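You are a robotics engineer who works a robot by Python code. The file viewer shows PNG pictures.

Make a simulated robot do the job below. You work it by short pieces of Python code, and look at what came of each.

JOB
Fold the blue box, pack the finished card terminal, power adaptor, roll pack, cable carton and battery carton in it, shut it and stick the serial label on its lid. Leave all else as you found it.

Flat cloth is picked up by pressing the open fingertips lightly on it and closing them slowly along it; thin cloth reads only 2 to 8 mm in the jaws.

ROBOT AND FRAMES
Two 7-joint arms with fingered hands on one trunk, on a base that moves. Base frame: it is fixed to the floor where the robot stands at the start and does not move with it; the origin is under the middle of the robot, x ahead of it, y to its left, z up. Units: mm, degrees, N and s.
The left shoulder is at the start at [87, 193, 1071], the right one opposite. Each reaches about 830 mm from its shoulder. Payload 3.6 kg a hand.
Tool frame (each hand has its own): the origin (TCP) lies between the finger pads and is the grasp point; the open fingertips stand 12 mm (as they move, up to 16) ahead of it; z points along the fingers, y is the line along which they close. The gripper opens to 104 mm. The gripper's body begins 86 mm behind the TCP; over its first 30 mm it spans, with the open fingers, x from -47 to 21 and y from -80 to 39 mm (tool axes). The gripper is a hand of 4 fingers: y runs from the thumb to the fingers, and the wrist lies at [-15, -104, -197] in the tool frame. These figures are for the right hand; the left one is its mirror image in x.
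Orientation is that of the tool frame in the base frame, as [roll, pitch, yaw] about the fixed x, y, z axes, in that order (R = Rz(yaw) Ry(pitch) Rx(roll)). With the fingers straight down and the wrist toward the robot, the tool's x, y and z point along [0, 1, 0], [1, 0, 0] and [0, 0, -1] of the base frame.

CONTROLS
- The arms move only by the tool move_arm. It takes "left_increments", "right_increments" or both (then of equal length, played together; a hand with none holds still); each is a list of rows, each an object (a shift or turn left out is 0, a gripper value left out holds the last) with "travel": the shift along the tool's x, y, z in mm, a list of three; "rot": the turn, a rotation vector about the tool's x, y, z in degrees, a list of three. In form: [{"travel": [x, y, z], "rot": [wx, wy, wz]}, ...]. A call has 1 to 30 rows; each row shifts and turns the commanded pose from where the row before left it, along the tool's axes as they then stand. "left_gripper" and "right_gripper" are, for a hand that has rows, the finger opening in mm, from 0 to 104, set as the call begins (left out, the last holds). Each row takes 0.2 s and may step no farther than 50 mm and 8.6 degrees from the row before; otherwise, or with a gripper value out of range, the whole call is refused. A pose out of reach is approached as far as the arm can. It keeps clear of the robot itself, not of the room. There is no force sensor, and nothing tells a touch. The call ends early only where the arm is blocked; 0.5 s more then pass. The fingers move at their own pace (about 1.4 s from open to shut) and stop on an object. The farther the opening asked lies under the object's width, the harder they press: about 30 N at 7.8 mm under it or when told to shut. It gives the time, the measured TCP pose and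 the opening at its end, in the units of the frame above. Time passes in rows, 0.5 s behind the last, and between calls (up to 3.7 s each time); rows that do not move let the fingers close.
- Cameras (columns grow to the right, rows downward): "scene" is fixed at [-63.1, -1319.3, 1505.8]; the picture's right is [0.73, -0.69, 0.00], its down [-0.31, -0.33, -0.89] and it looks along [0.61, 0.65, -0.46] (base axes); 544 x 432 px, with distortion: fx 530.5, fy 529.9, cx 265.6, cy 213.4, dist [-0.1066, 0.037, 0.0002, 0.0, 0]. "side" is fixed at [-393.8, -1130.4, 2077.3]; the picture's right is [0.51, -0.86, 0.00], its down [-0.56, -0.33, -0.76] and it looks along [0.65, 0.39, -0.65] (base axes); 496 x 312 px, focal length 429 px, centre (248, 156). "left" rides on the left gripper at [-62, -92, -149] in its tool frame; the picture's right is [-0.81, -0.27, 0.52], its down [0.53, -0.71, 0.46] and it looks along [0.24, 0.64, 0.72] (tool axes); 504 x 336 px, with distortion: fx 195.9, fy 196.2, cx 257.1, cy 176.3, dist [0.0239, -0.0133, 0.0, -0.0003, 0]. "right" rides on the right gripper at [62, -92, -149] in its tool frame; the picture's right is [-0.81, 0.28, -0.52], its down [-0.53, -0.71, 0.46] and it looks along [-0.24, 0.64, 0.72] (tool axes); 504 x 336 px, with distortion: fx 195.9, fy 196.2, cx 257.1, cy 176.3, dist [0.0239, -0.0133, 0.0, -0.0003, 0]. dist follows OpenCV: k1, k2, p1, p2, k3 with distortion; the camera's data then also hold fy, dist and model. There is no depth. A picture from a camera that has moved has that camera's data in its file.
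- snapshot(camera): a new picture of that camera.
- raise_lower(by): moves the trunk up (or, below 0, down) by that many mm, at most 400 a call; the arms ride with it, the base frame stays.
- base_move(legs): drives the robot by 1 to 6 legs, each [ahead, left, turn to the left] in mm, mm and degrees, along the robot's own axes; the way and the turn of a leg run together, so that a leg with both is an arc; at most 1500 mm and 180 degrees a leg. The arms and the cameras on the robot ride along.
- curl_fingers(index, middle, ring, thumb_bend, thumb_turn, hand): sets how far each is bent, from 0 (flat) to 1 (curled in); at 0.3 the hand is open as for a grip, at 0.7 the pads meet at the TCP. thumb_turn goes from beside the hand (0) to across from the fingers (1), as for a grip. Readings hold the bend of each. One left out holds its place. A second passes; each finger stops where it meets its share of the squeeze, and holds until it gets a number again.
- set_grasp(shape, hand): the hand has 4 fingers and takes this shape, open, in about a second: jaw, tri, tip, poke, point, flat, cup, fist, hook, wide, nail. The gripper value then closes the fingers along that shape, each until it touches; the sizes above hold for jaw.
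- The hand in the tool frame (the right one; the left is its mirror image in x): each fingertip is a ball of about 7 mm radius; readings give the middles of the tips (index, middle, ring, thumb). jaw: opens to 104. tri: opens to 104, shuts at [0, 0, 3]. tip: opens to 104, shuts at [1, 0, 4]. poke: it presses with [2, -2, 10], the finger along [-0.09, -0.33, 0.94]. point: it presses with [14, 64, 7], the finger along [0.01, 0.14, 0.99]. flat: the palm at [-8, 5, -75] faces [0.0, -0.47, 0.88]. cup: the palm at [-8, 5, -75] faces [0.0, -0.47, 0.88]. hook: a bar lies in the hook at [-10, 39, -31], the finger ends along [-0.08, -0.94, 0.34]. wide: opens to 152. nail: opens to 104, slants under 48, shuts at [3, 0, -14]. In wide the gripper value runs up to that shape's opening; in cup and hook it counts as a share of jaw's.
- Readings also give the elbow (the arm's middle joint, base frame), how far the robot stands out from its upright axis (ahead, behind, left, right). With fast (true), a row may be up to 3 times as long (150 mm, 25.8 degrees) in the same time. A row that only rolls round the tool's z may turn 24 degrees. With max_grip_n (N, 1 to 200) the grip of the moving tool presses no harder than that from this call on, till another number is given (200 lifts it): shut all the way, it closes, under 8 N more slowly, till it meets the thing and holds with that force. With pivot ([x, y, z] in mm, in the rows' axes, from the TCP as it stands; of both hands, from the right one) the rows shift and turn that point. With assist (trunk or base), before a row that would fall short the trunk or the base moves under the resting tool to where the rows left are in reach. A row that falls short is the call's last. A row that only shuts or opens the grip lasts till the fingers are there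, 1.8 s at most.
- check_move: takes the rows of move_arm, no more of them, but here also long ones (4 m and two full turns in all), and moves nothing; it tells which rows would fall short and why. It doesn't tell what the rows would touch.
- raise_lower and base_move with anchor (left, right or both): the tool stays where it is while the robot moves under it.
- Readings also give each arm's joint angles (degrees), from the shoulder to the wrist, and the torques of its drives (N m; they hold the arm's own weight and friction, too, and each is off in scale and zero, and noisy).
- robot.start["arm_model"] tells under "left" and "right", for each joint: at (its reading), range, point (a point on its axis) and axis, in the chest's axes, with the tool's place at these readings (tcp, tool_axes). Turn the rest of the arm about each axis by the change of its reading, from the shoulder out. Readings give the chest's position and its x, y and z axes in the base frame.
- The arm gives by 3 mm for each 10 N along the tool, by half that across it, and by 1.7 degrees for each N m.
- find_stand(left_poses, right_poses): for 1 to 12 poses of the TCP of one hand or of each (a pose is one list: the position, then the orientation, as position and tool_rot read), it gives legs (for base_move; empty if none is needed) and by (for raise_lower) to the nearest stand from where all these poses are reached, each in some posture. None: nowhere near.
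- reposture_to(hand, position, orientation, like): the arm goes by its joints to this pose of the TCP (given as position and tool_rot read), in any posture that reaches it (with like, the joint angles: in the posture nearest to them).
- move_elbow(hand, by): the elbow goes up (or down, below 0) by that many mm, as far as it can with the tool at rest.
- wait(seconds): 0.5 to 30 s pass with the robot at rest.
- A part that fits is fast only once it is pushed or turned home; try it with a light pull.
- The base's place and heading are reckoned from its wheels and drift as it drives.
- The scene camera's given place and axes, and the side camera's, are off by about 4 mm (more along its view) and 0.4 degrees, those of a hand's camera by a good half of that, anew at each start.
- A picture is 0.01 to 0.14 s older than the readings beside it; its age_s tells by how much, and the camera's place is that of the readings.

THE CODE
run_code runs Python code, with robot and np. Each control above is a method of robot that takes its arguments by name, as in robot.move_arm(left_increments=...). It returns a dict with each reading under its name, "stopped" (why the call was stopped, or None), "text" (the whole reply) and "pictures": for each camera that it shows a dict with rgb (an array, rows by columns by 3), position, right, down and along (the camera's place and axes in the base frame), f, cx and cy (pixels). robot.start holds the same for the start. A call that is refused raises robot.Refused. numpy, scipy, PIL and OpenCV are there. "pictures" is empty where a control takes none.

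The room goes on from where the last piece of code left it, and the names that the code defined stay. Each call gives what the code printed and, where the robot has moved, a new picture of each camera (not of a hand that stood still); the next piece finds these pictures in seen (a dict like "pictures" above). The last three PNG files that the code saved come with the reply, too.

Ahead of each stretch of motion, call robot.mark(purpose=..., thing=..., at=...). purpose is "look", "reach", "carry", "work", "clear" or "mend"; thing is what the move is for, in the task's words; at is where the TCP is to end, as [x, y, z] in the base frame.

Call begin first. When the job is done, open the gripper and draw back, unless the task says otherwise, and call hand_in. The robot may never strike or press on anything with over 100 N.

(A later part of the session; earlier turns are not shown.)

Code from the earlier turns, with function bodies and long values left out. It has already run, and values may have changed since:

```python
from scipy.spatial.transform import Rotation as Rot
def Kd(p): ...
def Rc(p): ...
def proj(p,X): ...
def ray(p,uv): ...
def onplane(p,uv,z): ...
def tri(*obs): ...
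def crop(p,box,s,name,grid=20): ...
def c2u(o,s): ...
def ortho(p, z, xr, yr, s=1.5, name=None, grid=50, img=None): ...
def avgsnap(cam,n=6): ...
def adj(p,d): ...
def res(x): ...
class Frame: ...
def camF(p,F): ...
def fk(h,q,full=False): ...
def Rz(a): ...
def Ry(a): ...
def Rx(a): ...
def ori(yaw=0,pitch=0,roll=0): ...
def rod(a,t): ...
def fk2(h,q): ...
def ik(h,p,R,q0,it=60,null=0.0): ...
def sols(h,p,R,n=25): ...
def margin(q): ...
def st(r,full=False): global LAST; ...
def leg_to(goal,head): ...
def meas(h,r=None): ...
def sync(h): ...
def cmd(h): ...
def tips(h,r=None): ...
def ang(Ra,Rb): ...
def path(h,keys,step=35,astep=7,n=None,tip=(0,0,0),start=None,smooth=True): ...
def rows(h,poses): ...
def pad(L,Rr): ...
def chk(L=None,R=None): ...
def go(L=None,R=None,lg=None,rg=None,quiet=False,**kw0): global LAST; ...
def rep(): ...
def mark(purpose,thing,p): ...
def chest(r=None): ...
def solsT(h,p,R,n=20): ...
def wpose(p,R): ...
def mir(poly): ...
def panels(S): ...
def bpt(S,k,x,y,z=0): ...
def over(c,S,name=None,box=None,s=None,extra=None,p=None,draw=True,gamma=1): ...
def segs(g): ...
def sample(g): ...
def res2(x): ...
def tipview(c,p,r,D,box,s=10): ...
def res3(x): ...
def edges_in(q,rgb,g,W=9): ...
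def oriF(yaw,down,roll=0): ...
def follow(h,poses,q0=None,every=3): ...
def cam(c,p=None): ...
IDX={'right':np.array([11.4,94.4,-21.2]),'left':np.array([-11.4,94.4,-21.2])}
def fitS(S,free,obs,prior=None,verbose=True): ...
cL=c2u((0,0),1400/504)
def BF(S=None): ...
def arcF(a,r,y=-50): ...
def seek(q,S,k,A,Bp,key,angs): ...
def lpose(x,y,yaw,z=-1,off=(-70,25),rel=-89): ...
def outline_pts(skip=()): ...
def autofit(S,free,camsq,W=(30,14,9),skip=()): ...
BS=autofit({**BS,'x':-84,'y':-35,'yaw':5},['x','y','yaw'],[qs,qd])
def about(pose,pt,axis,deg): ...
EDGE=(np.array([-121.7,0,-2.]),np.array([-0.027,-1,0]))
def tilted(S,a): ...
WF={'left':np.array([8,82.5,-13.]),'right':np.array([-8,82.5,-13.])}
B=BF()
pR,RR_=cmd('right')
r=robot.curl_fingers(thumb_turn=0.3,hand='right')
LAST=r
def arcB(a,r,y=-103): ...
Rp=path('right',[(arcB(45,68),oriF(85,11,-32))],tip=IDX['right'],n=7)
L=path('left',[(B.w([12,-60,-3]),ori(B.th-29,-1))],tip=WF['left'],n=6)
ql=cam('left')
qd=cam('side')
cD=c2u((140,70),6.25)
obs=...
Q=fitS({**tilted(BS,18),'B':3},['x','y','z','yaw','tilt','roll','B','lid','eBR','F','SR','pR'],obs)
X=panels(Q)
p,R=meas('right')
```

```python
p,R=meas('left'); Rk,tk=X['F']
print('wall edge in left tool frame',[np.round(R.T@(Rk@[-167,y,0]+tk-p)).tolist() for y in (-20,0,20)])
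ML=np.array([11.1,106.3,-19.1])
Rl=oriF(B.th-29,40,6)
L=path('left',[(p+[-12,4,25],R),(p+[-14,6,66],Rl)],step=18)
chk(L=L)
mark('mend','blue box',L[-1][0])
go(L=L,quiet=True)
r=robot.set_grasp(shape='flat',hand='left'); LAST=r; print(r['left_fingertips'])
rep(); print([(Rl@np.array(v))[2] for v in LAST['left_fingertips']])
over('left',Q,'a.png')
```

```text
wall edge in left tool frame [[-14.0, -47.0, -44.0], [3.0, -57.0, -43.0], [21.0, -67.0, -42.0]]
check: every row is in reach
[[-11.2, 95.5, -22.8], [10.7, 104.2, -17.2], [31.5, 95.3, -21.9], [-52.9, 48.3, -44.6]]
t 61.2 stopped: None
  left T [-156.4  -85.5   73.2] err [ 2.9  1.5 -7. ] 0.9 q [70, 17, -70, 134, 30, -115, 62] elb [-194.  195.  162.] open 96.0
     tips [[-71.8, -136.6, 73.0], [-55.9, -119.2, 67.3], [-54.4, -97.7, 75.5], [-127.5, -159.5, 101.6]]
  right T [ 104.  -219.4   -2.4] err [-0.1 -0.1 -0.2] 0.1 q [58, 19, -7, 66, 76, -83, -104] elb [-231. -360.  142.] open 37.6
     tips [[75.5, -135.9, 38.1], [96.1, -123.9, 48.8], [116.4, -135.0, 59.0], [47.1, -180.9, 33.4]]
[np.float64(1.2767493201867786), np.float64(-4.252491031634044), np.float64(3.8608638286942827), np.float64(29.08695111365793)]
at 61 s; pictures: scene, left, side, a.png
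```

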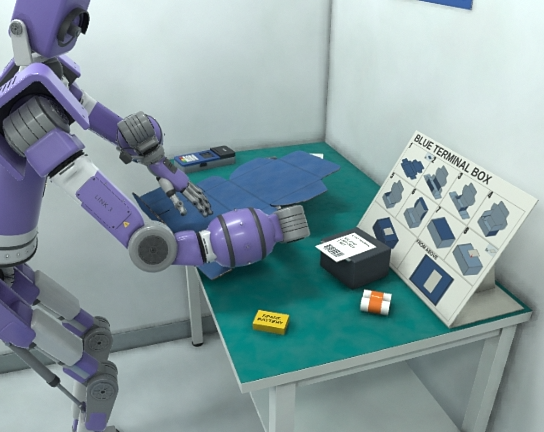

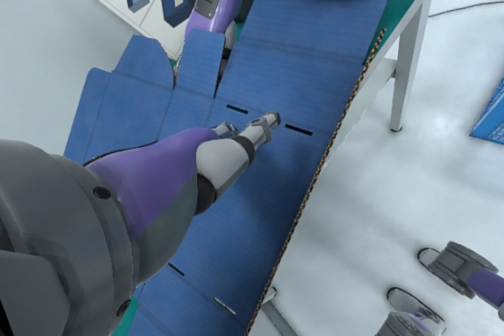

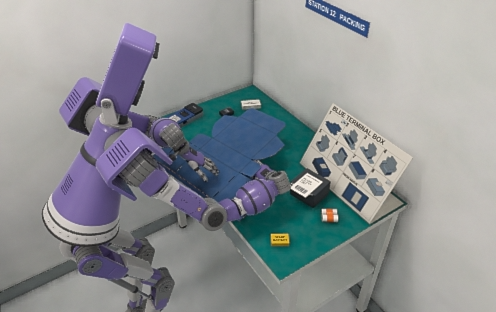

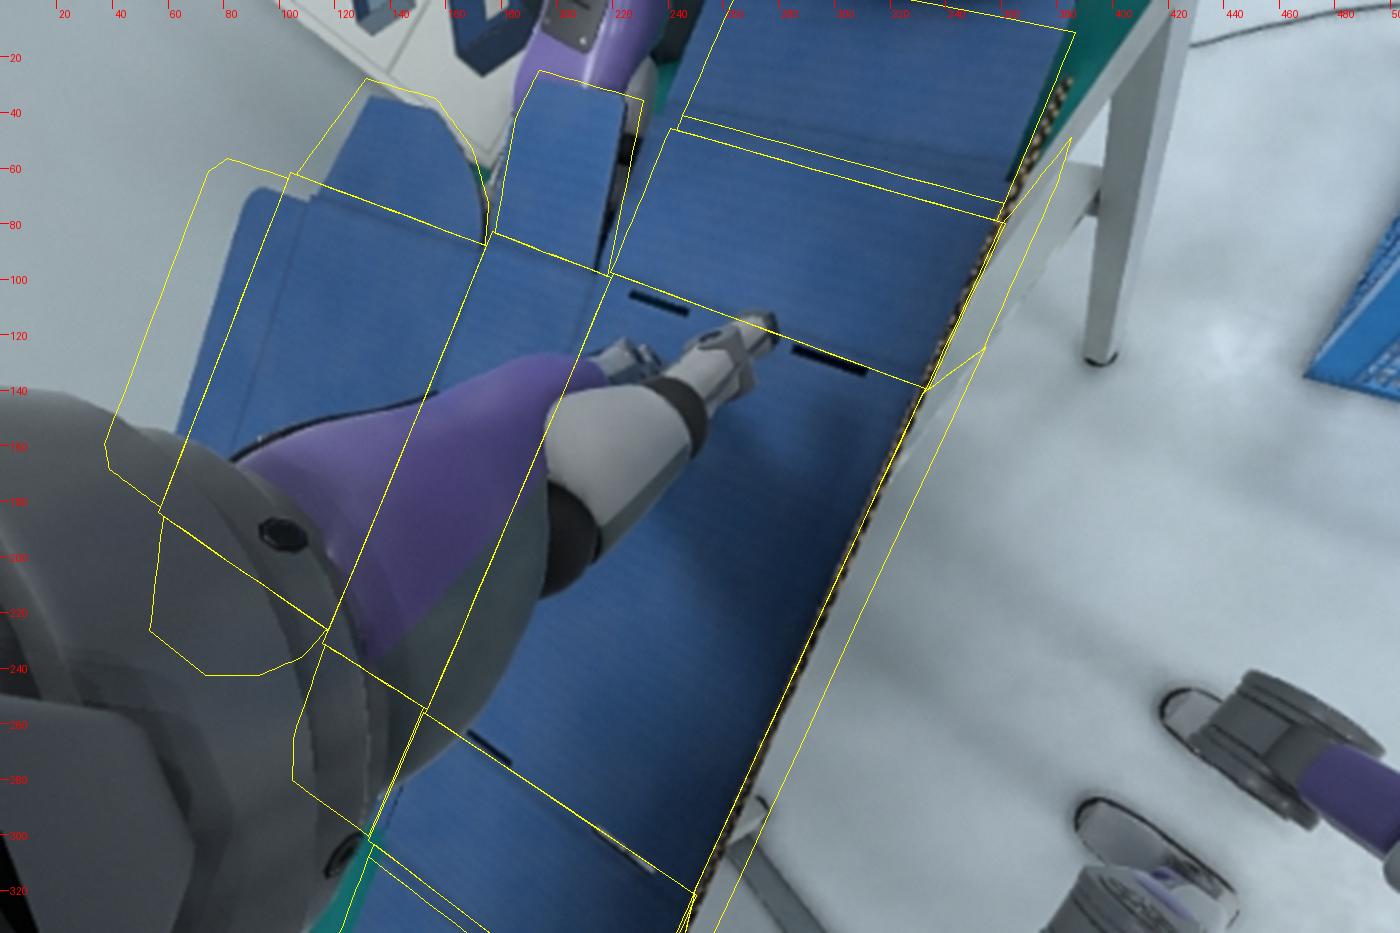

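```python
ql=cam('left'); qd=cam('side')
obs=[(ql,'base',(62.5,-126.8),cL(630,294)),(ql,'base',(29,-126.8),cL(688,313)),(ql,'base',(-29,-126.8),cL(793,349)),(ql,'base',(-62.5,-126.8),cL(866,374)),(ql,'base',(62.5,126.8),cL(468,734)),(ql,'base',(29,126.8),cL(512,764)),(ql,'base',(-29,126.8),cL(595,829)),(ql,'base',(-62.5,126.8),cL(655,870)),(ql,'eBR',(89,-131),cL(597,270)),(ql,'eBR',(89,-212),cL(627,96)),(ql,'lid',(167,-122),cL(484,242)),(ql,'lid',(335.5,-120),cL(310,198)),
(ql,'F',((-167,-100),(-167,100)),cL(900,436)),(ql,'F',((-167,-100),(-167,100)),cL(715,880))]
Q=fitS(Q,['x','y','z','yaw','tilt','roll','B','lid','eBR','F'],obs)
R_,t_=panels(Q)['base']; n=R_[:,2]; ax=np.cross(n,[0,0,1]); a=np.degrees(np.arcsin(np.linalg.norm(ax))); print(ax/np.linalg.norm(ax),a)
t2,R2=about((t_,R_),EDGE[0]+[1,50,0],ax,a); print(t2,Rot.from_matrix(R2).as_euler('ZYX',degrees=True))
```

```text
{'yaw': 10.4, 'F': 85.4, 'x': -86.5, 'y': -51.1, 'z': 22.2, 'tilt': 15.1, 'roll': -7.0, 'B': -1.5, 'lid': -0.9, 'eBR': 14.0, 'SR': 0.6, 'pR': 1.1} res [0.8, 0.0, -0.1, -0.1, 0.9, -0.1, -0.2, -0.7, -0.4, -0.8, -0.0, 0.3, 1.1, -0.1, -0.6, -0.0, -1.2, 0.9, 0.4, -0.6, -0.5, 4.1, -0.1, 0.3, 0.9, -1.7]
[ 0.3  1.  -0. ] 16.609309192848933
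[-82.2 -52.2   4.3] [ 9.5  0.  -0. ]
at 61 s; pictures: none, as the robot has not moved
```

```python
BS.update(x=-82.5,y=-52,yaw=9.8,F=85); B=BF()
FT=np.array(LAST['right_fingertips']); IX=FT[0]
def implied(p,R):
    out=[]
    for v in list(FT)+[np.array([45,15,-65.])]:
        b=B.l(p+R@v); r=np.hypot(b[0]-87.5,b[2]); out.append((int(np.degrees(np.arctan2(b[2],b[0]-87.5)+np.arcsin(min(1,9.5/r)))),int(r),int(b[1])))
    return out
def arcB(a,r,y=-84): a=np.radians(a); return B.w([87.5+r*np.cos(a)+9.5*np.sin(a),y,r*np.sin(a)-9.5*np.cos(a)])
K1=[(B.w([152,-86,36]),oriF(86,8,-24)),(arcB(42,72),oriF(87,9,-36))]
K2=[(arcB(60,70),oriF(88,13,-52)),(arcB(85,68),oriF(89,20,-70)),(arcB(108,66),oriF(90,26,-80)),(arcB(128,66),oriF(90,30,-86))]
for p,R in K1+K2: print(implied(p-R@IX,R),'cam',np.round(p-R@IX+R@[62,-92,-149]),'wrist',np.round(p-R@IX+R@[-15,-104,-197]))
R1=path('right',K1,tip=IX,step=8); R2=path('right',K2,tip=IX,start=R1[-1],step=10,astep=5)
follow('right',R1+R2); chk(R=R1+R2)
Rl=oriF(B.th-33,39,8)
L=path('left',[(B.w([18,-55,45]),Rl),(B.w([18,-55,0]),Rl)],tip=ML,step=8); chk(L=L); follow('left',L); print(len(R1),len(R2),len(L))
```

```text
[(36, 73, -86), (34, 98, -77), (33, 119, -91), (58, 41, -125), (85, 39, -167)] cam [  10. -328.   70.] wrist [  64. -356.  139.]
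[(42, 72, -84), (41, 96, -73), (41, 118, -86), (60, 42, -126), (85, 39, -167)] cam [  10. -330.   68.] wrist [  49. -353.  147.]
[(60, 70, -84), (58, 93, -70), (57, 116, -79), (79, 47, -129), (97, 52, -171)] cam [   2. -335.   83.] wrist [  20. -349.  172.]
[(85, 68, -84), (81, 87, -66), (79, 112, -70), (101, 57, -133), (110, 70, -175)] cam [ -12. -341.  108.] wrist [ -20. -342.  199.]
[(108, 66, -84), (102, 82, -63), (97, 106, -64), (119, 65, -135), (121, 84, -176)] cam [ -27. -343.  124.] wrist [ -50. -337.  212.]
[(128, 66, -84), (120, 78, -62), (112, 101, -60), (134, 70, -136), (131, 91, -176)] cam [ -44. -344.  128.] wrist [ -75. -333.  214.]
    0 [ 108. -209.   -4.] [58, 19, -8, 64, 77, -81, -104] [-229. -352.  140.] 
    3 [ 113. -193.   -5.] [59, 18, -10, 64, 78, -79, -106] [-226. -348.  141.] 
    6 [ 119. -192.   19.] [55, 20, -11, 74, 80, -74, -115] [-246. -359.  130.] 
    9 [ 114. -192.   46.] [51, 23, -11, 84, 80, -70, -121] [-266. -374.  125.] 
    12 [ 102. -191.   73.] [47, 27, -12, 94, 80, -67, -127] [-284. -392.  123.] 
    15 [  82. -189.   92.] [43, 31, -13, 103, 79, -64, -133] [-305. -410.  125.] 
    18 [  57. -186.  101.] [39, 35, -14, 110, 78, -62, -138] [-326. -430.  130.] 
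    19 [  49. -185.  101.] [38, 37, -14, 113, 78, -60, -139] [-333. -436.  131.] 
check: every row is in reach
check: every row is in reach
    0 [-159.  -81.   74.] [72, 19, -73, 135, 30, -114, 64] [-185.  204.  169.] 
    3 [-157.  -65.   55.] [76, 25, -79, 136, 31, -106, 66] [-180.  233.  188.] 
    6 [-156.  -62.   36.] [78, 27, -85, 135, 30, -101, 67] [-178.  243.  197.] 
    9 [-156.  -62.   15.] [78, 27, -89, 133, 27, -97, 68] [-179.  246.  198.] 
    11 [-156.  -62.    1.] [78, 28, -91, 131, 26, -95, 69] [-181.  248.  196.] 
6 14 12
at 61 s; pictures: scene, side
```

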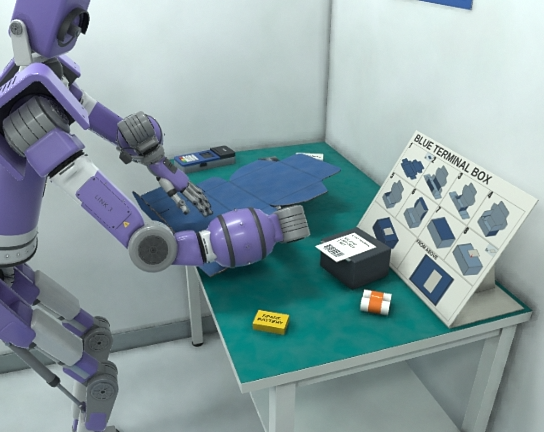

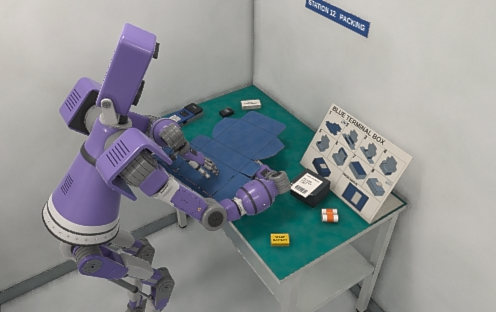

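```python
K1=[(B.w([162,-76,35]),oriF(90,8,-24)),(arcB(38,82,-75),oriF(90,9,-34))]
for p,R in K1: print(implied(p-R@IX,R),'flange',np.round(p-R@IX+R@[-15,-71,-153]))
La=path('left',[(B.w([18,-55,45]),Rl),(B.w([18,-55,26]),Rl)],tip=ML,n=6)
Lb=path('left',[(B.w([18,-55,1]),Rl)],tip=ML,n=8,start=La[-1])
R1=[cmd('right')]*4+path('right',K1,tip=IX,n=10)
mark('work','blue box',R1[-1][0])
go(L=La+Lb,R=R1); print(LAST['left_fingertips'],LAST['right_fingertips'])
over('left',{**BS,'B':50},'a.png'); over('side',{**BS,'B':50},'b.png',box=(140,70,340,230))
```

```text
[(31, 82, -76), (31, 106, -66), (30, 128, -79), (44, 51, -118), (63, 45, -160)] flange [  99. -299.  110.]
[(38, 82, -75), (37, 106, -63), (38, 128, -75), (49, 52, -118), (67, 48, -160)] flange [  86. -297.  122.]
t 64.6 stopped: None
  left T [-152.2  -62.5    6.4] err [ 3.6 -0.5  4.5] 3.8 q [67, 28, -82, 133, 17, -98, 62] elb [-212.  249.  159.] open 96.0
     tips [[-69.7, -116.8, 15.8], [-46.4, -102.2, 18.2], [-49.8, -78.7, 20.6], [-116.4, -130.6, 41.2]]
  right T [ 131.7 -180.7    7. ] err [ 0.9 -2.2 -2.9] 0.3 q [61, 16, -9, 62, 76, -80, -116] elb [-214. -337.  144.] open 36.1
     tips [[86.4, -100.4, 42.0], [104.1, -88.9, 51.4], [123.0, -94.4, 66.3], [73.9, -149.0, 27.7]]
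[[-10.2, 95.9, -23.5], [13.5, 110.0, -25.2], [33.1, 96.5, -23.7], [-40.6, 57.0, -47.4]] [[11.0, 95.3, -22.7], [-9.9, 103.7, -17.4], [-33.3, 97.2, -21.8], [33.6, 49.7, -34.2]]
at 65 s; pictures: scene, right, left, side, a.png, b.png
```

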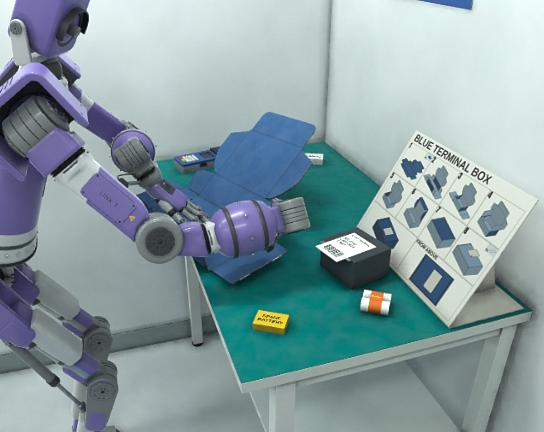

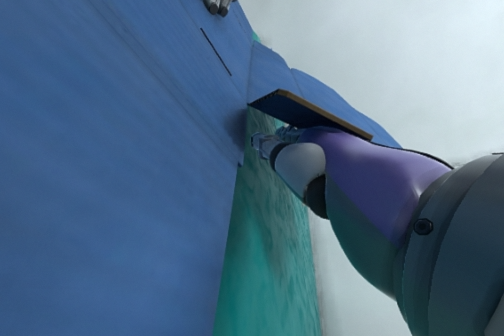

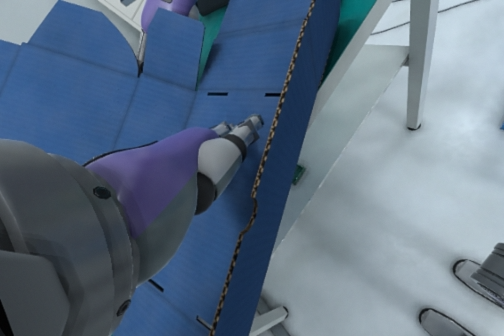

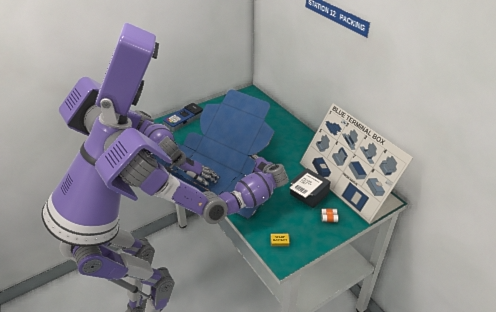

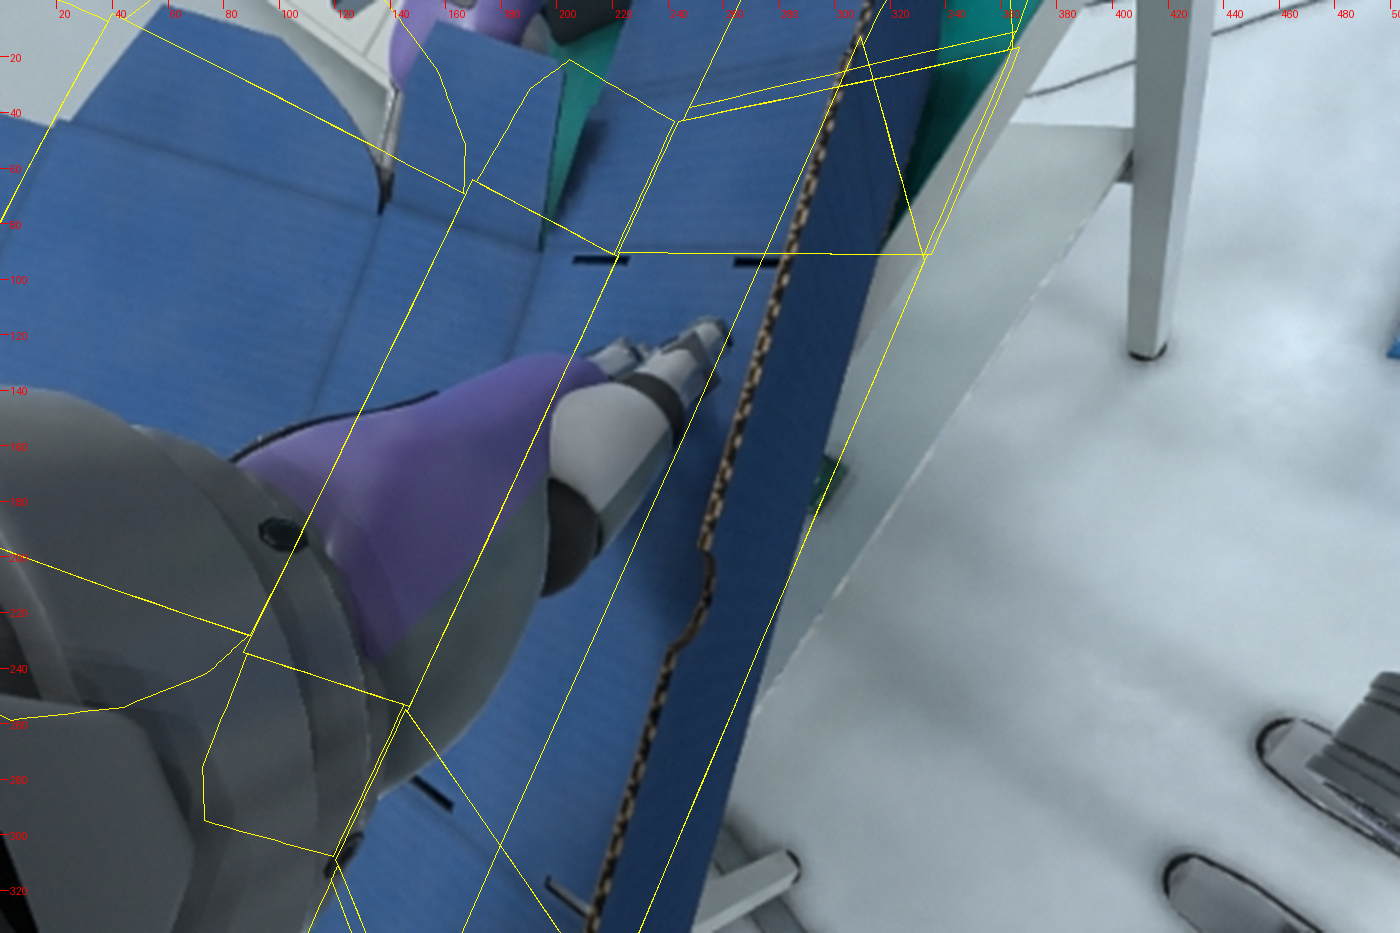

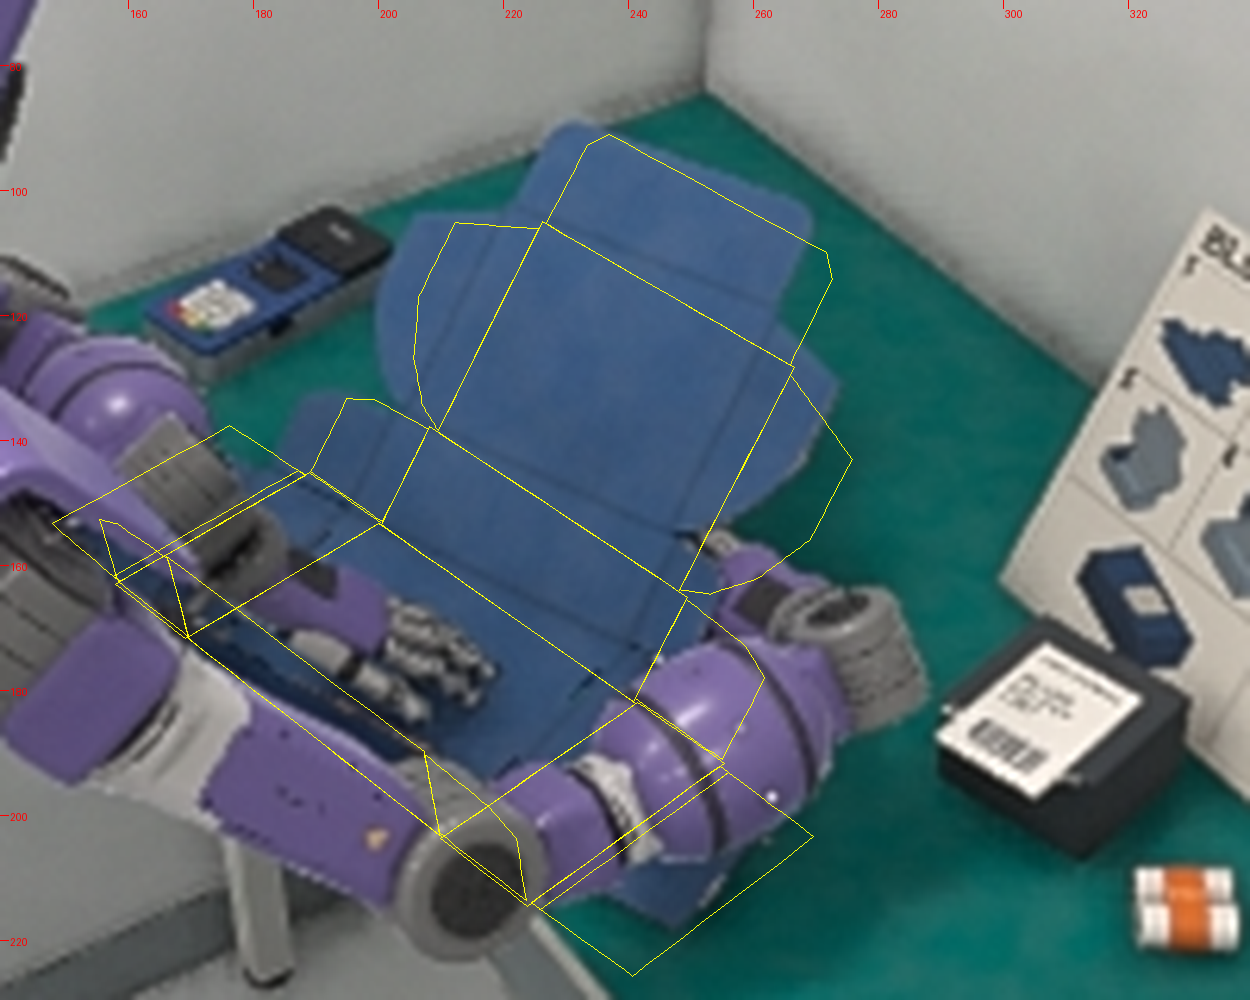

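```python
ql=cam('left'); qd=cam('side'); qs=cam('scene')
obs=[(ql,'base',(62.5,-126.8),cL(574,260)),(ql,'base',(29,-126.8),cL(629,260)),(ql,'base',(-29,-126.8),cL(734,263)),(ql,'base',(29,126.8),cL(453,807)),(ql,'base',(-29,126.8),cL(547,880)),(ql,'eBR',(89,-131),cL(542,251)),(ql,'eBR',(89,-212),cL(561,60)),(ql,'lid',(167,-122),cL(381,214)),(ql,'lid',(335.5,-120),cL(57,124)),
(ql,'F',((-167,-100),(-167,100)),cL(780,280)),(ql,'F',((-167,-100),(-167,100)),cL(610,850)),(qd,'dR',(303,-193.5),cD(838,384)),(qd,'lid',(335.5,-120),cD(776,313)),(qd,'IR',(-81,-300.4),cD(673,925)),(qd,'dL',(303,193.5),cD(416,215))]
Q=fitS({**Q,'B':25,'tilt':8,'yaw':18},['x','y','z','yaw','tilt','roll','B','lid','eBR','F'],obs)
over('scene',Q,'a.png',box=(110,90,390,310)); over('right',Q,'b.png')
X=panels(Q)
for h,k in (('left','base'),('right','B')):
    Rk,tk=X[k]; print(h,(tips(h)-tk)@Rk)
for x_,y_ in ((-86,133),(-86,-133),(86,133),(86,-133),(-81,300),(81,300),(-81,-300),(81,-300)): print(x_,y_,bpt(Q,'base',x_,y_))
print(LAST['left_joint torques'])
```

```text
{'yaw': 16.8, 'F': 82.8, 'x': -80.4, 'y': -43.1, 'z': 7.6, 'tilt': 9.0, 'roll': -3.9, 'B': 35.7, 'lid': -5.4, 'eBR': 39.4, 'SR': 0.6, 'pR': 1.1} res [0.8, 0.3, -0.4, 0.5, 0.3, -0.2, 0.2, -0.4, 0.0, 0.5, -0.6, 0.1, 0.1, -0.2, -0.2, 0.1, 0.2, -0.4, -0.2, 0.2, 0.9, 0.1, 0.2, -0.9, 0.4, -0.7, 0.2, 0.0]
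left [[ -9.7 -74.1   4.8]
 [ 16.9 -66.8   3.5]
 [ 20.8 -43.5   6.9]
 [-53.7 -76.1  37.4]]
right [[ 138.1 -103.7  -31.4]
 [ 159.3  -98.2  -38.7]
 [ 181.1 -109.7  -40.4]
 [ 107.8 -145.8  -25.7]]
-86 133 [-198.7   59.8  -14.8]
-86 -133 [-124.7 -195.1    3.1]
86 133 [-36.1 108.9  12.1]
86 -133 [  37.9 -146.    30. ]
-81 300 [-240.4  221.2  -25.2]
81 300 [-87.3 267.5   0.1]
-81 -300 [ -73.5 -353.7   15.1]
81 -300 [  79.6 -307.4   40.4]
[2.15, -0.22, 1.51, 0.73, 1.98, 1.06, -0.5]
at 65 s; pictures: a.png, b.png
```

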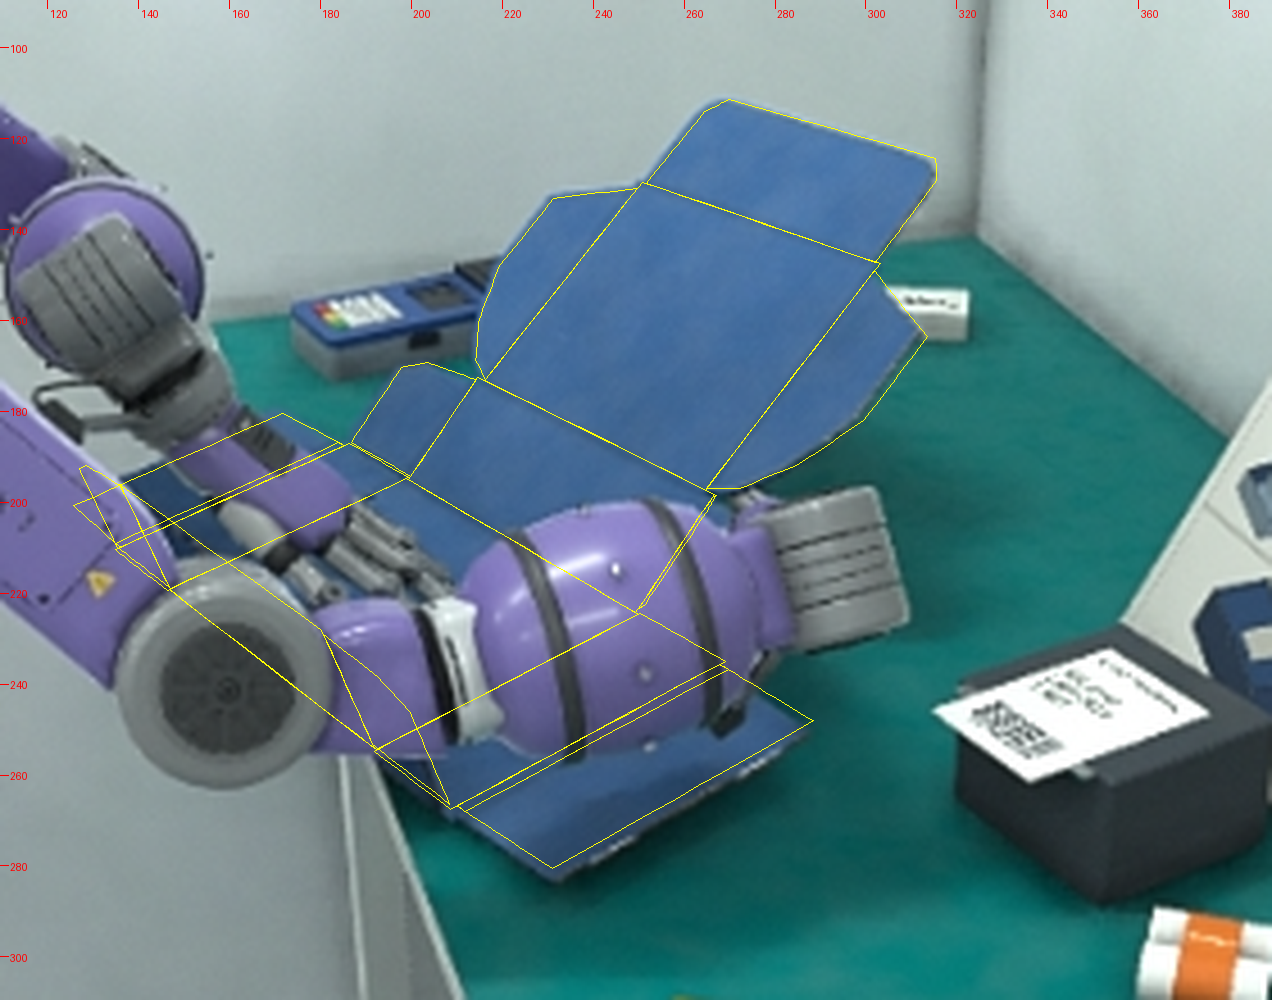

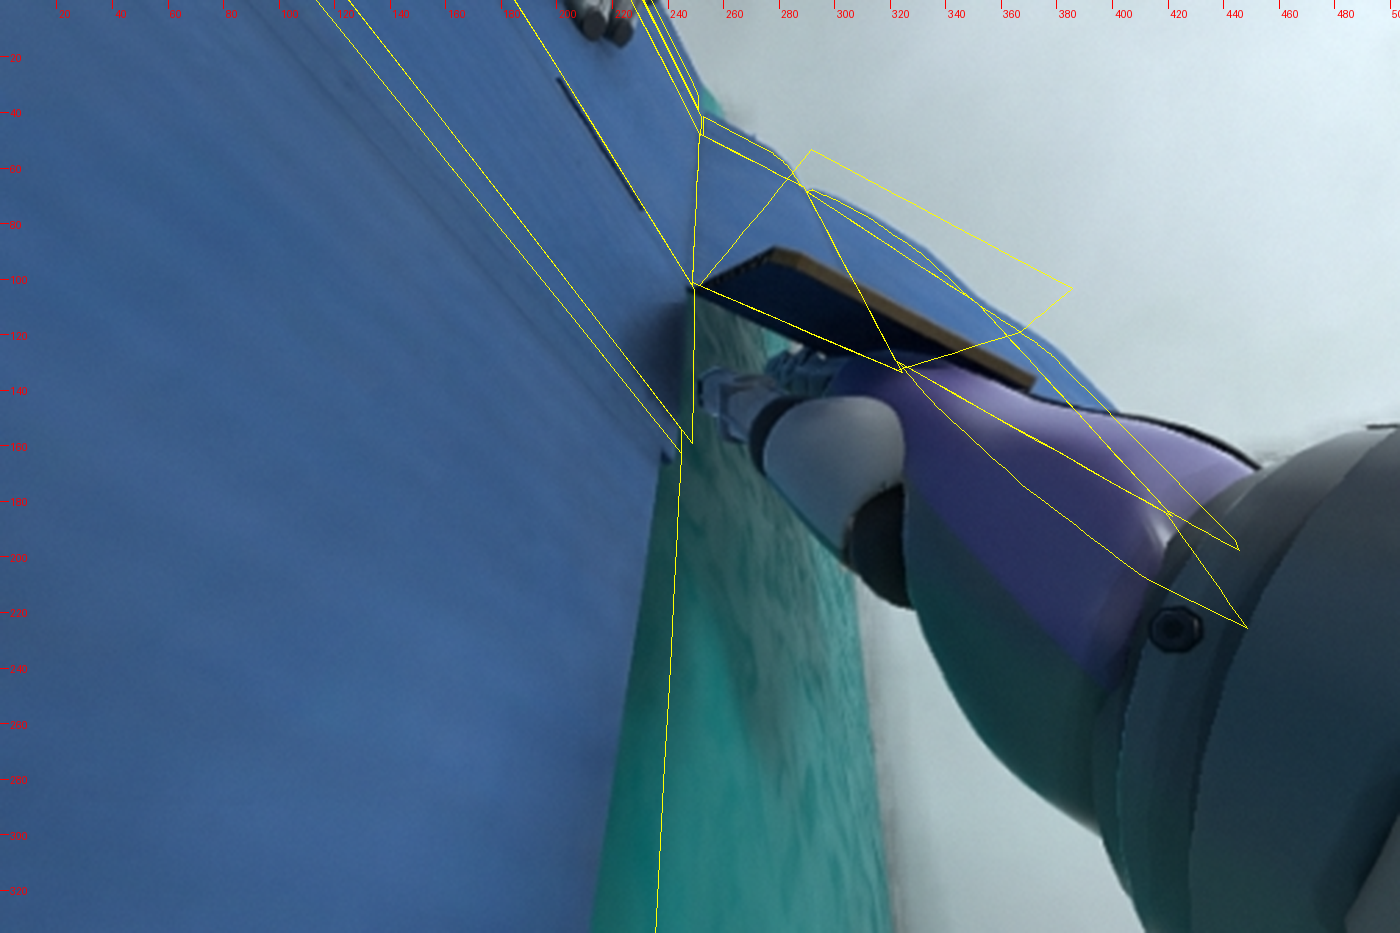

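```python
p,R=meas('left'); pc,Rcm=cmd('left'); print('rot err',np.degrees(Rot.from_matrix(R@Rcm.T).as_rotvec()),'tool',np.degrees(Rot.from_matrix(Rcm.T@R).as_rotvec()))
Rk,tk=X['F']; print('wall edge in left tool frame',[np.round(R.T@(Rk@[-167,y,0]+tk-p)).tolist() for y in (-80,-60,-40,-20,0,20,40)])
pr,Rr=meas('right'); Rk,tk=panels({**Q,'eBR':22})['eBR']; print('ear end in right tool frame',[np.round(Rr.T@(Rk@[x_,-212,0]+tk-pr)).tolist() for x_ in (89,120,150)])
for k in ('right_joint torques','right_joint angles','left_joint angles'): print(k,LAST[k])
over('scene',Q,'a.png',box=(120,160,230,250),draw=False); over('side',Q,'b.png',box=(160,140,240,210),draw=False); over('right',Q,'c.png',box=(170,0,400,190),draw=False,gamma=.7)
```

```text
rot err [-1.7 -3.2  1. ] tool [-3.5 -0.2 -1.4]
wall edge in left tool frame [[-71.0, 17.0, -81.0], [-57.0, 4.0, -77.0], [-42.0, -9.0, -72.0], [-28.0, -22.0, -67.0], [-14.0, -35.0, -63.0], [1.0, -48.0, -58.0], [15.0, -61.0, -53.0]]
ear end in right tool frame [[51.0, 0.0, -100.0], [22.0, 7.0, -105.0], [-7.0, 14.0, -109.0]]
right_joint torques [17.62, -0.83, 2.13, 10.24, 2.61, -0.18, 0.1]
right_joint angles [60.6, 15.5, -8.6, 62.3, 76.2, -79.6, -116.2]
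left_joint angles [67.1, 27.7, -82.4, 132.6, 17.1, -98.4, 61.8]
at 65 s; pictures: a.png, b.png, c.png
```

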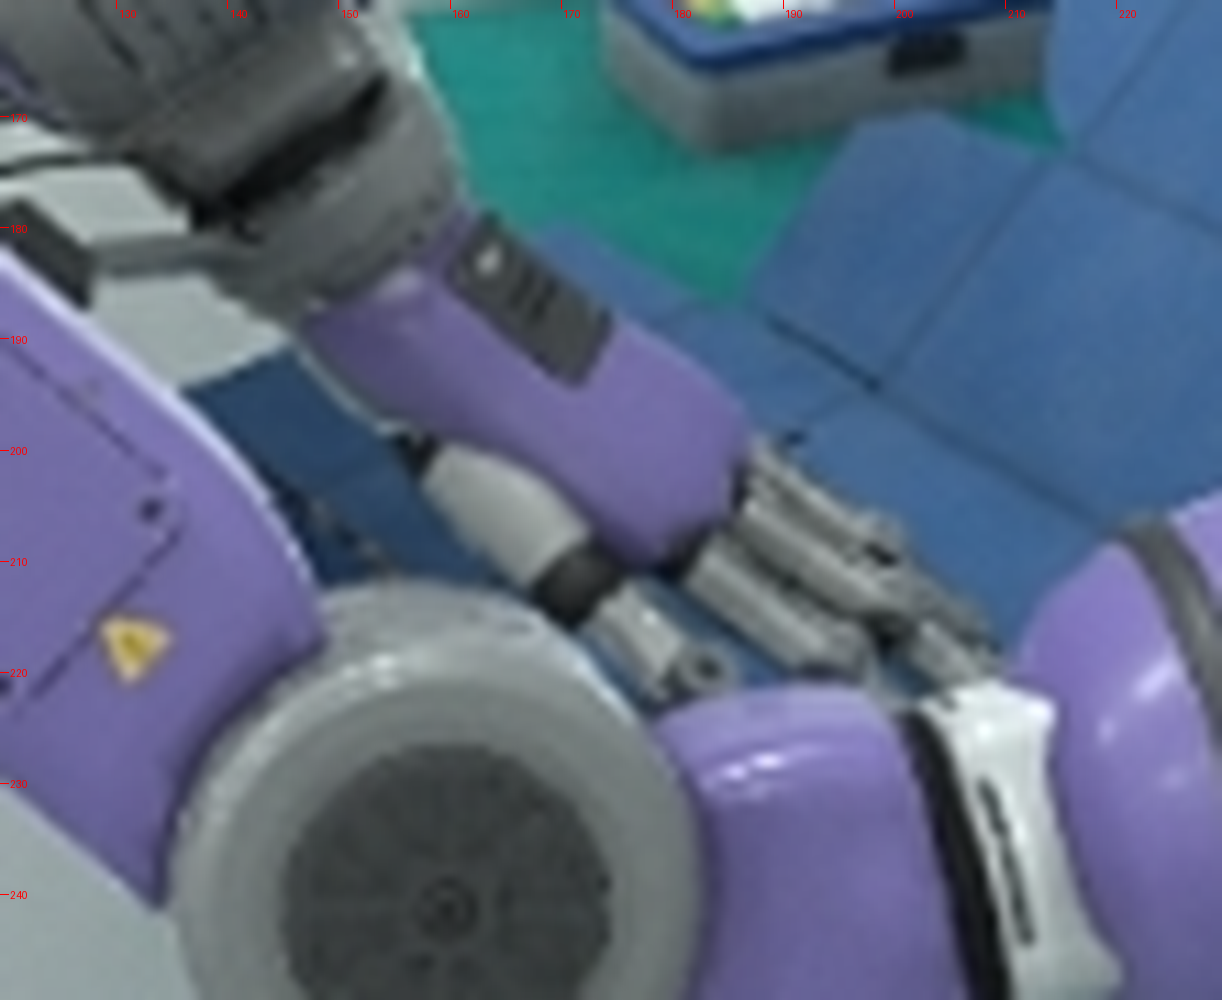

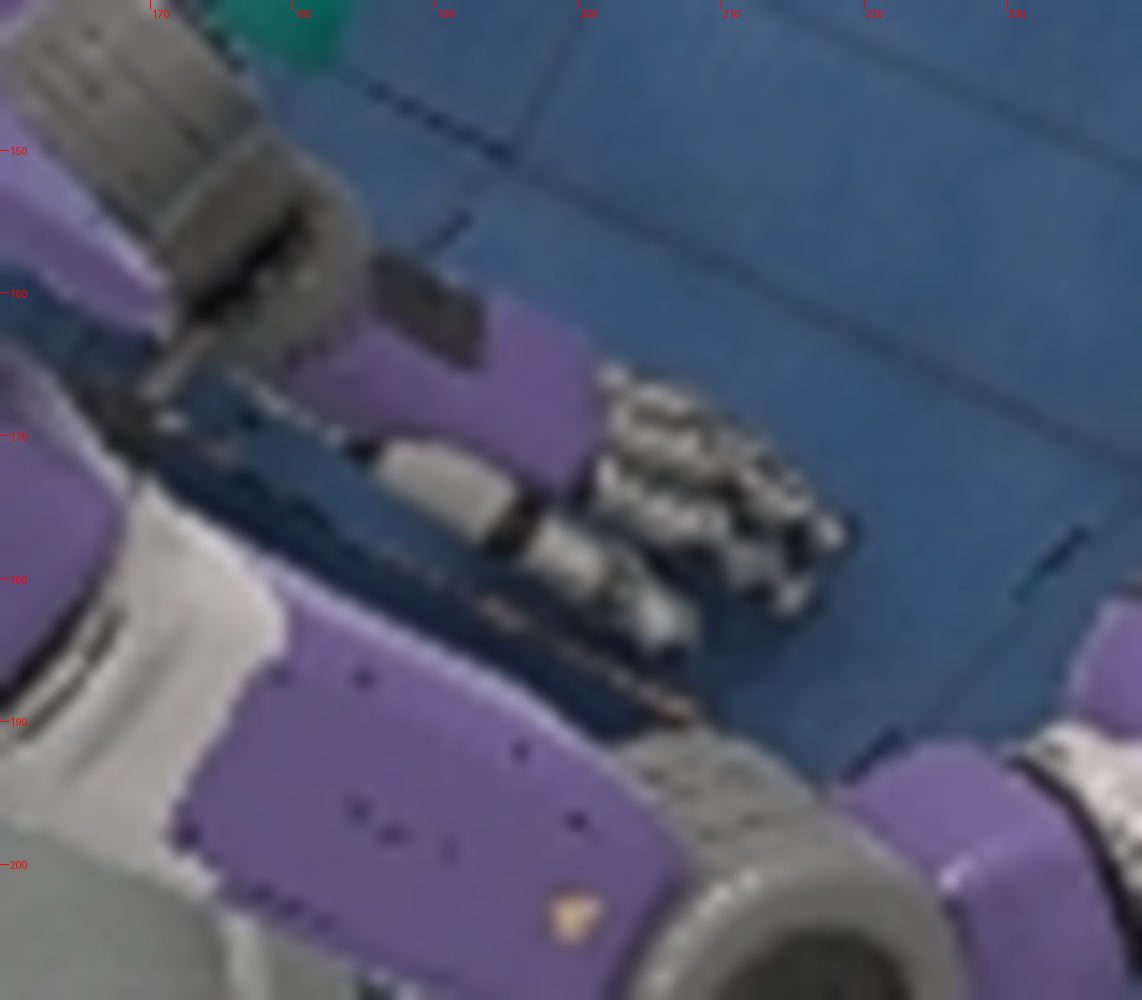

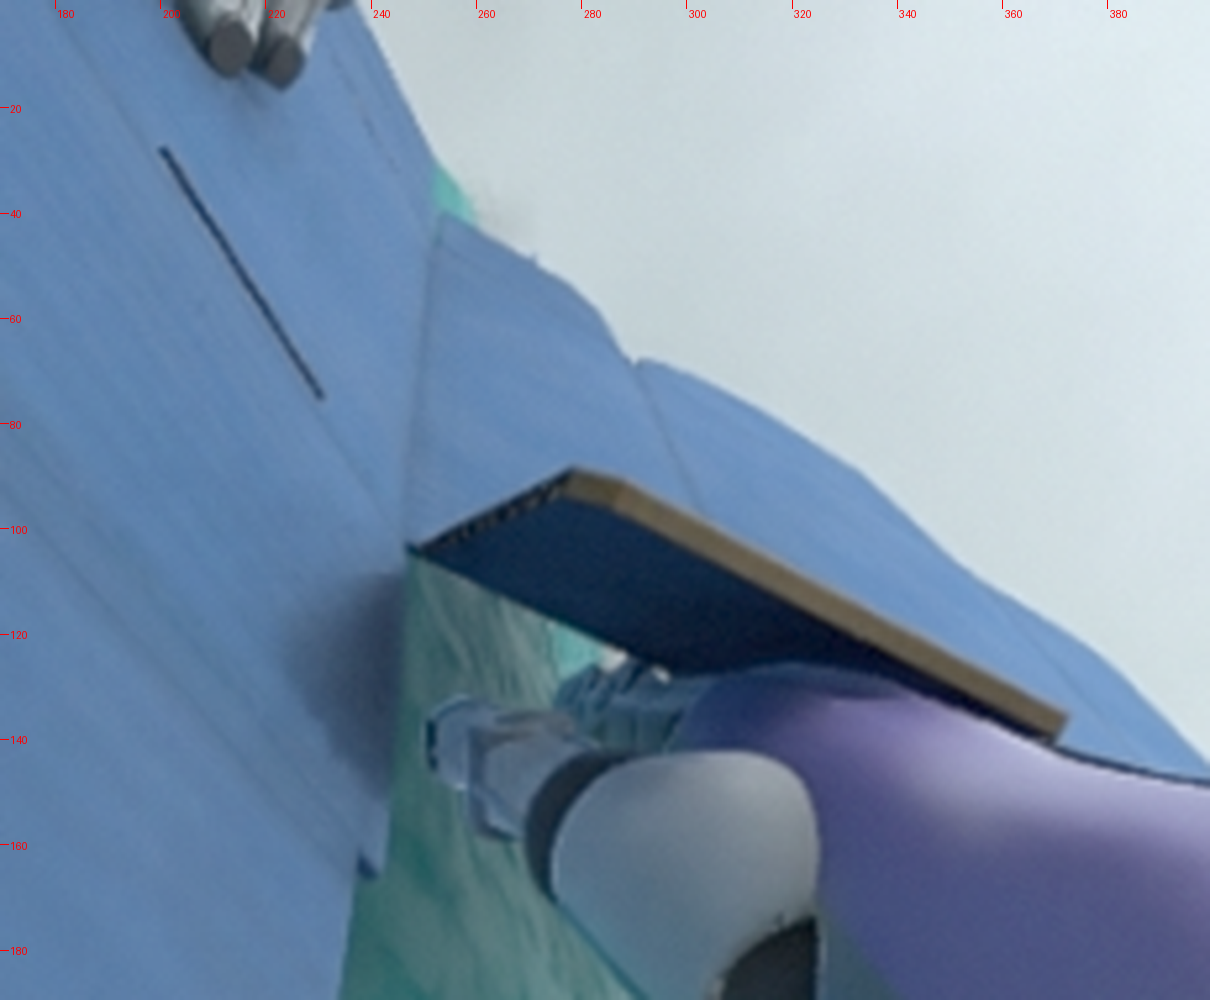

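```python
BS.update(x=-78.5,y=-43,yaw=16.8,F=83); B=BF(); FT=np.array(LAST['right_fingertips']); IX=np.array([11,94,-21.5])
K1=[(arcB(52,72,-94),oriF(97,11,-46)),(arcB(80,70,-92),oriF(104,17,-66))]
K2=[(arcB(105,67,-90),oriF(107,24,-78)),(arcB(128,66,-90),oriF(107,29,-84))]
for p,R in K1+K2: print(implied(p-R@IX,R),'flange',np.round(p-R@IX+R@[-15,-71,-153]),'wrist',np.round(p-R@IX+R@[-15,-104,-197]))
R1=path('right',K1,tip=IX,step=7,astep=3.5); R2=path('right',K2,tip=IX,start=R1[-1],step=10,astep=5)
follow('right',R1+R2); chk(R=R1+R2)
p0,R0=cmd('left'); L=path('left',[(p0+[2,0,-11],R0)],n=8); chk(L=L)
```

```text
[(53, 72, -93), (49, 93, -83), (49, 116, -90), (57, 50, -140), (87, 46, -181)] flange [  96. -287.  135.] wrist [  85. -335.  161.]
[(81, 70, -91), (76, 88, -76), (74, 112, -78), (81, 59, -142), (96, 64, -186)] flange [  74. -287.  166.] wrist [  64. -335.  189.]
[(106, 67, -89), (100, 81, -72), (95, 106, -69), (101, 63, -140), (109, 75, -185)] flange [  44. -284.  182.] wrist [  35. -332.  207.]
[(129, 67, -89), (121, 77, -70), (113, 99, -66), (122, 64, -140), (124, 81, -185)] flange [  14. -284.  185.] wrist [   4. -331.  211.]
    0 [ 135. -175.   13.] [61, 16, -10, 62, 77, -80, -119] [-213. -335.  146.] 
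    3 [ 143. -166.   26.] [63, 16, -12, 61, 81, -79, -127] [-206. -337.  153.] 
    6 [ 145. -160.   42.] [64, 18, -14, 63, 83, -79, -135] [-206. -343.  155.] 
    9 [ 139. -157.   60.] [62, 20, -16, 69, 86, -79, -141] [-214. -354.  152.] 
    12 [ 124. -155.   79.] [60, 23, -17, 76, 88, -78, -147] [-227. -369.  148.] 
    15 [ 102. -152.   96.] [56, 26, -18, 85, 89, -77, -153] [-245. -386.  144.] 
    18 [  79. -154.   97.] [52, 30, -19, 93, 89, -75, -156] [-267. -404.  140.] 
check: every row is in reach
check: every row is in reach
at 65 s; pictures: scene, side
```

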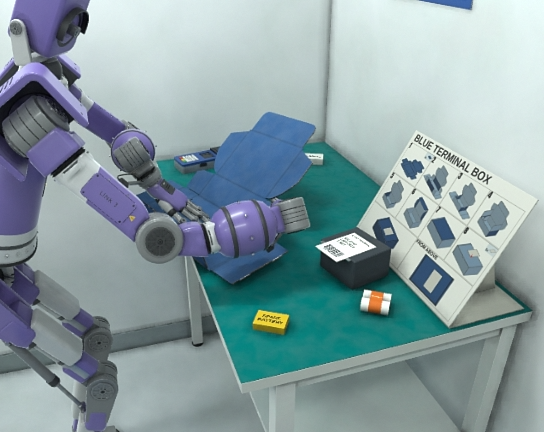

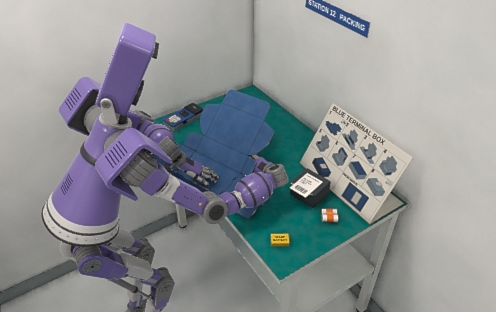

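```python
mark('work','blue box',R1[-1][0])
go(L=L,R=R1); print(LAST['left_fingertips'],LAST['right_fingertips'],LAST['right_joint torques'])
over('left',{**BS,'B':80},'a.png'); over('side',{**BS,'B':80},'b.png',box=(140,60,340,230)); over('right',{**BS,'B':80},'c.png')
```

```text
t 67.8 stopped: None
  left T [-150.2  -63.5   -5.3] err [ 3.6 -1.6  3.8] 3.8 q [66, 28, -83, 131, 16, -96, 61] elb [-216.  249.  158.] open 96.0
     tips [[-68.3, -118.7, 4.3], [-50.0, -104.9, 0.6], [-47.9, -80.8, 9.0], [-114.9, -131.7, 29.9]]
  right T [ 130.  -155.5   73.4] err [-0.7  1.1 -0.3] 0.6 q [59, 17, -10, 73, 81, -83, -146] elb [-221. -344.  141.] open 35.9
     tips [[51.0, -97.5, 66.8], [52.6, -79.4, 81.7], [63.3, -81.5, 105.8], [63.3, -147.1, 56.4]]
[[-10.2, 95.9, -23.5], [10.0, 106.5, -19.0], [33.1, 96.5, -23.7], [-40.2, 57.0, -47.6]] [[10.4, 95.1, -22.2], [-9.7, 106.8, -18.7], [-33.5, 96.4, -23.8], [33.4, 50.0, -34.5]] [14.89, 2.48, 2.47, 7.42, 1.22, -0.27, 0.11]
at 68 s; pictures: scene, right, left, side, a.png, b.png, c.png
```

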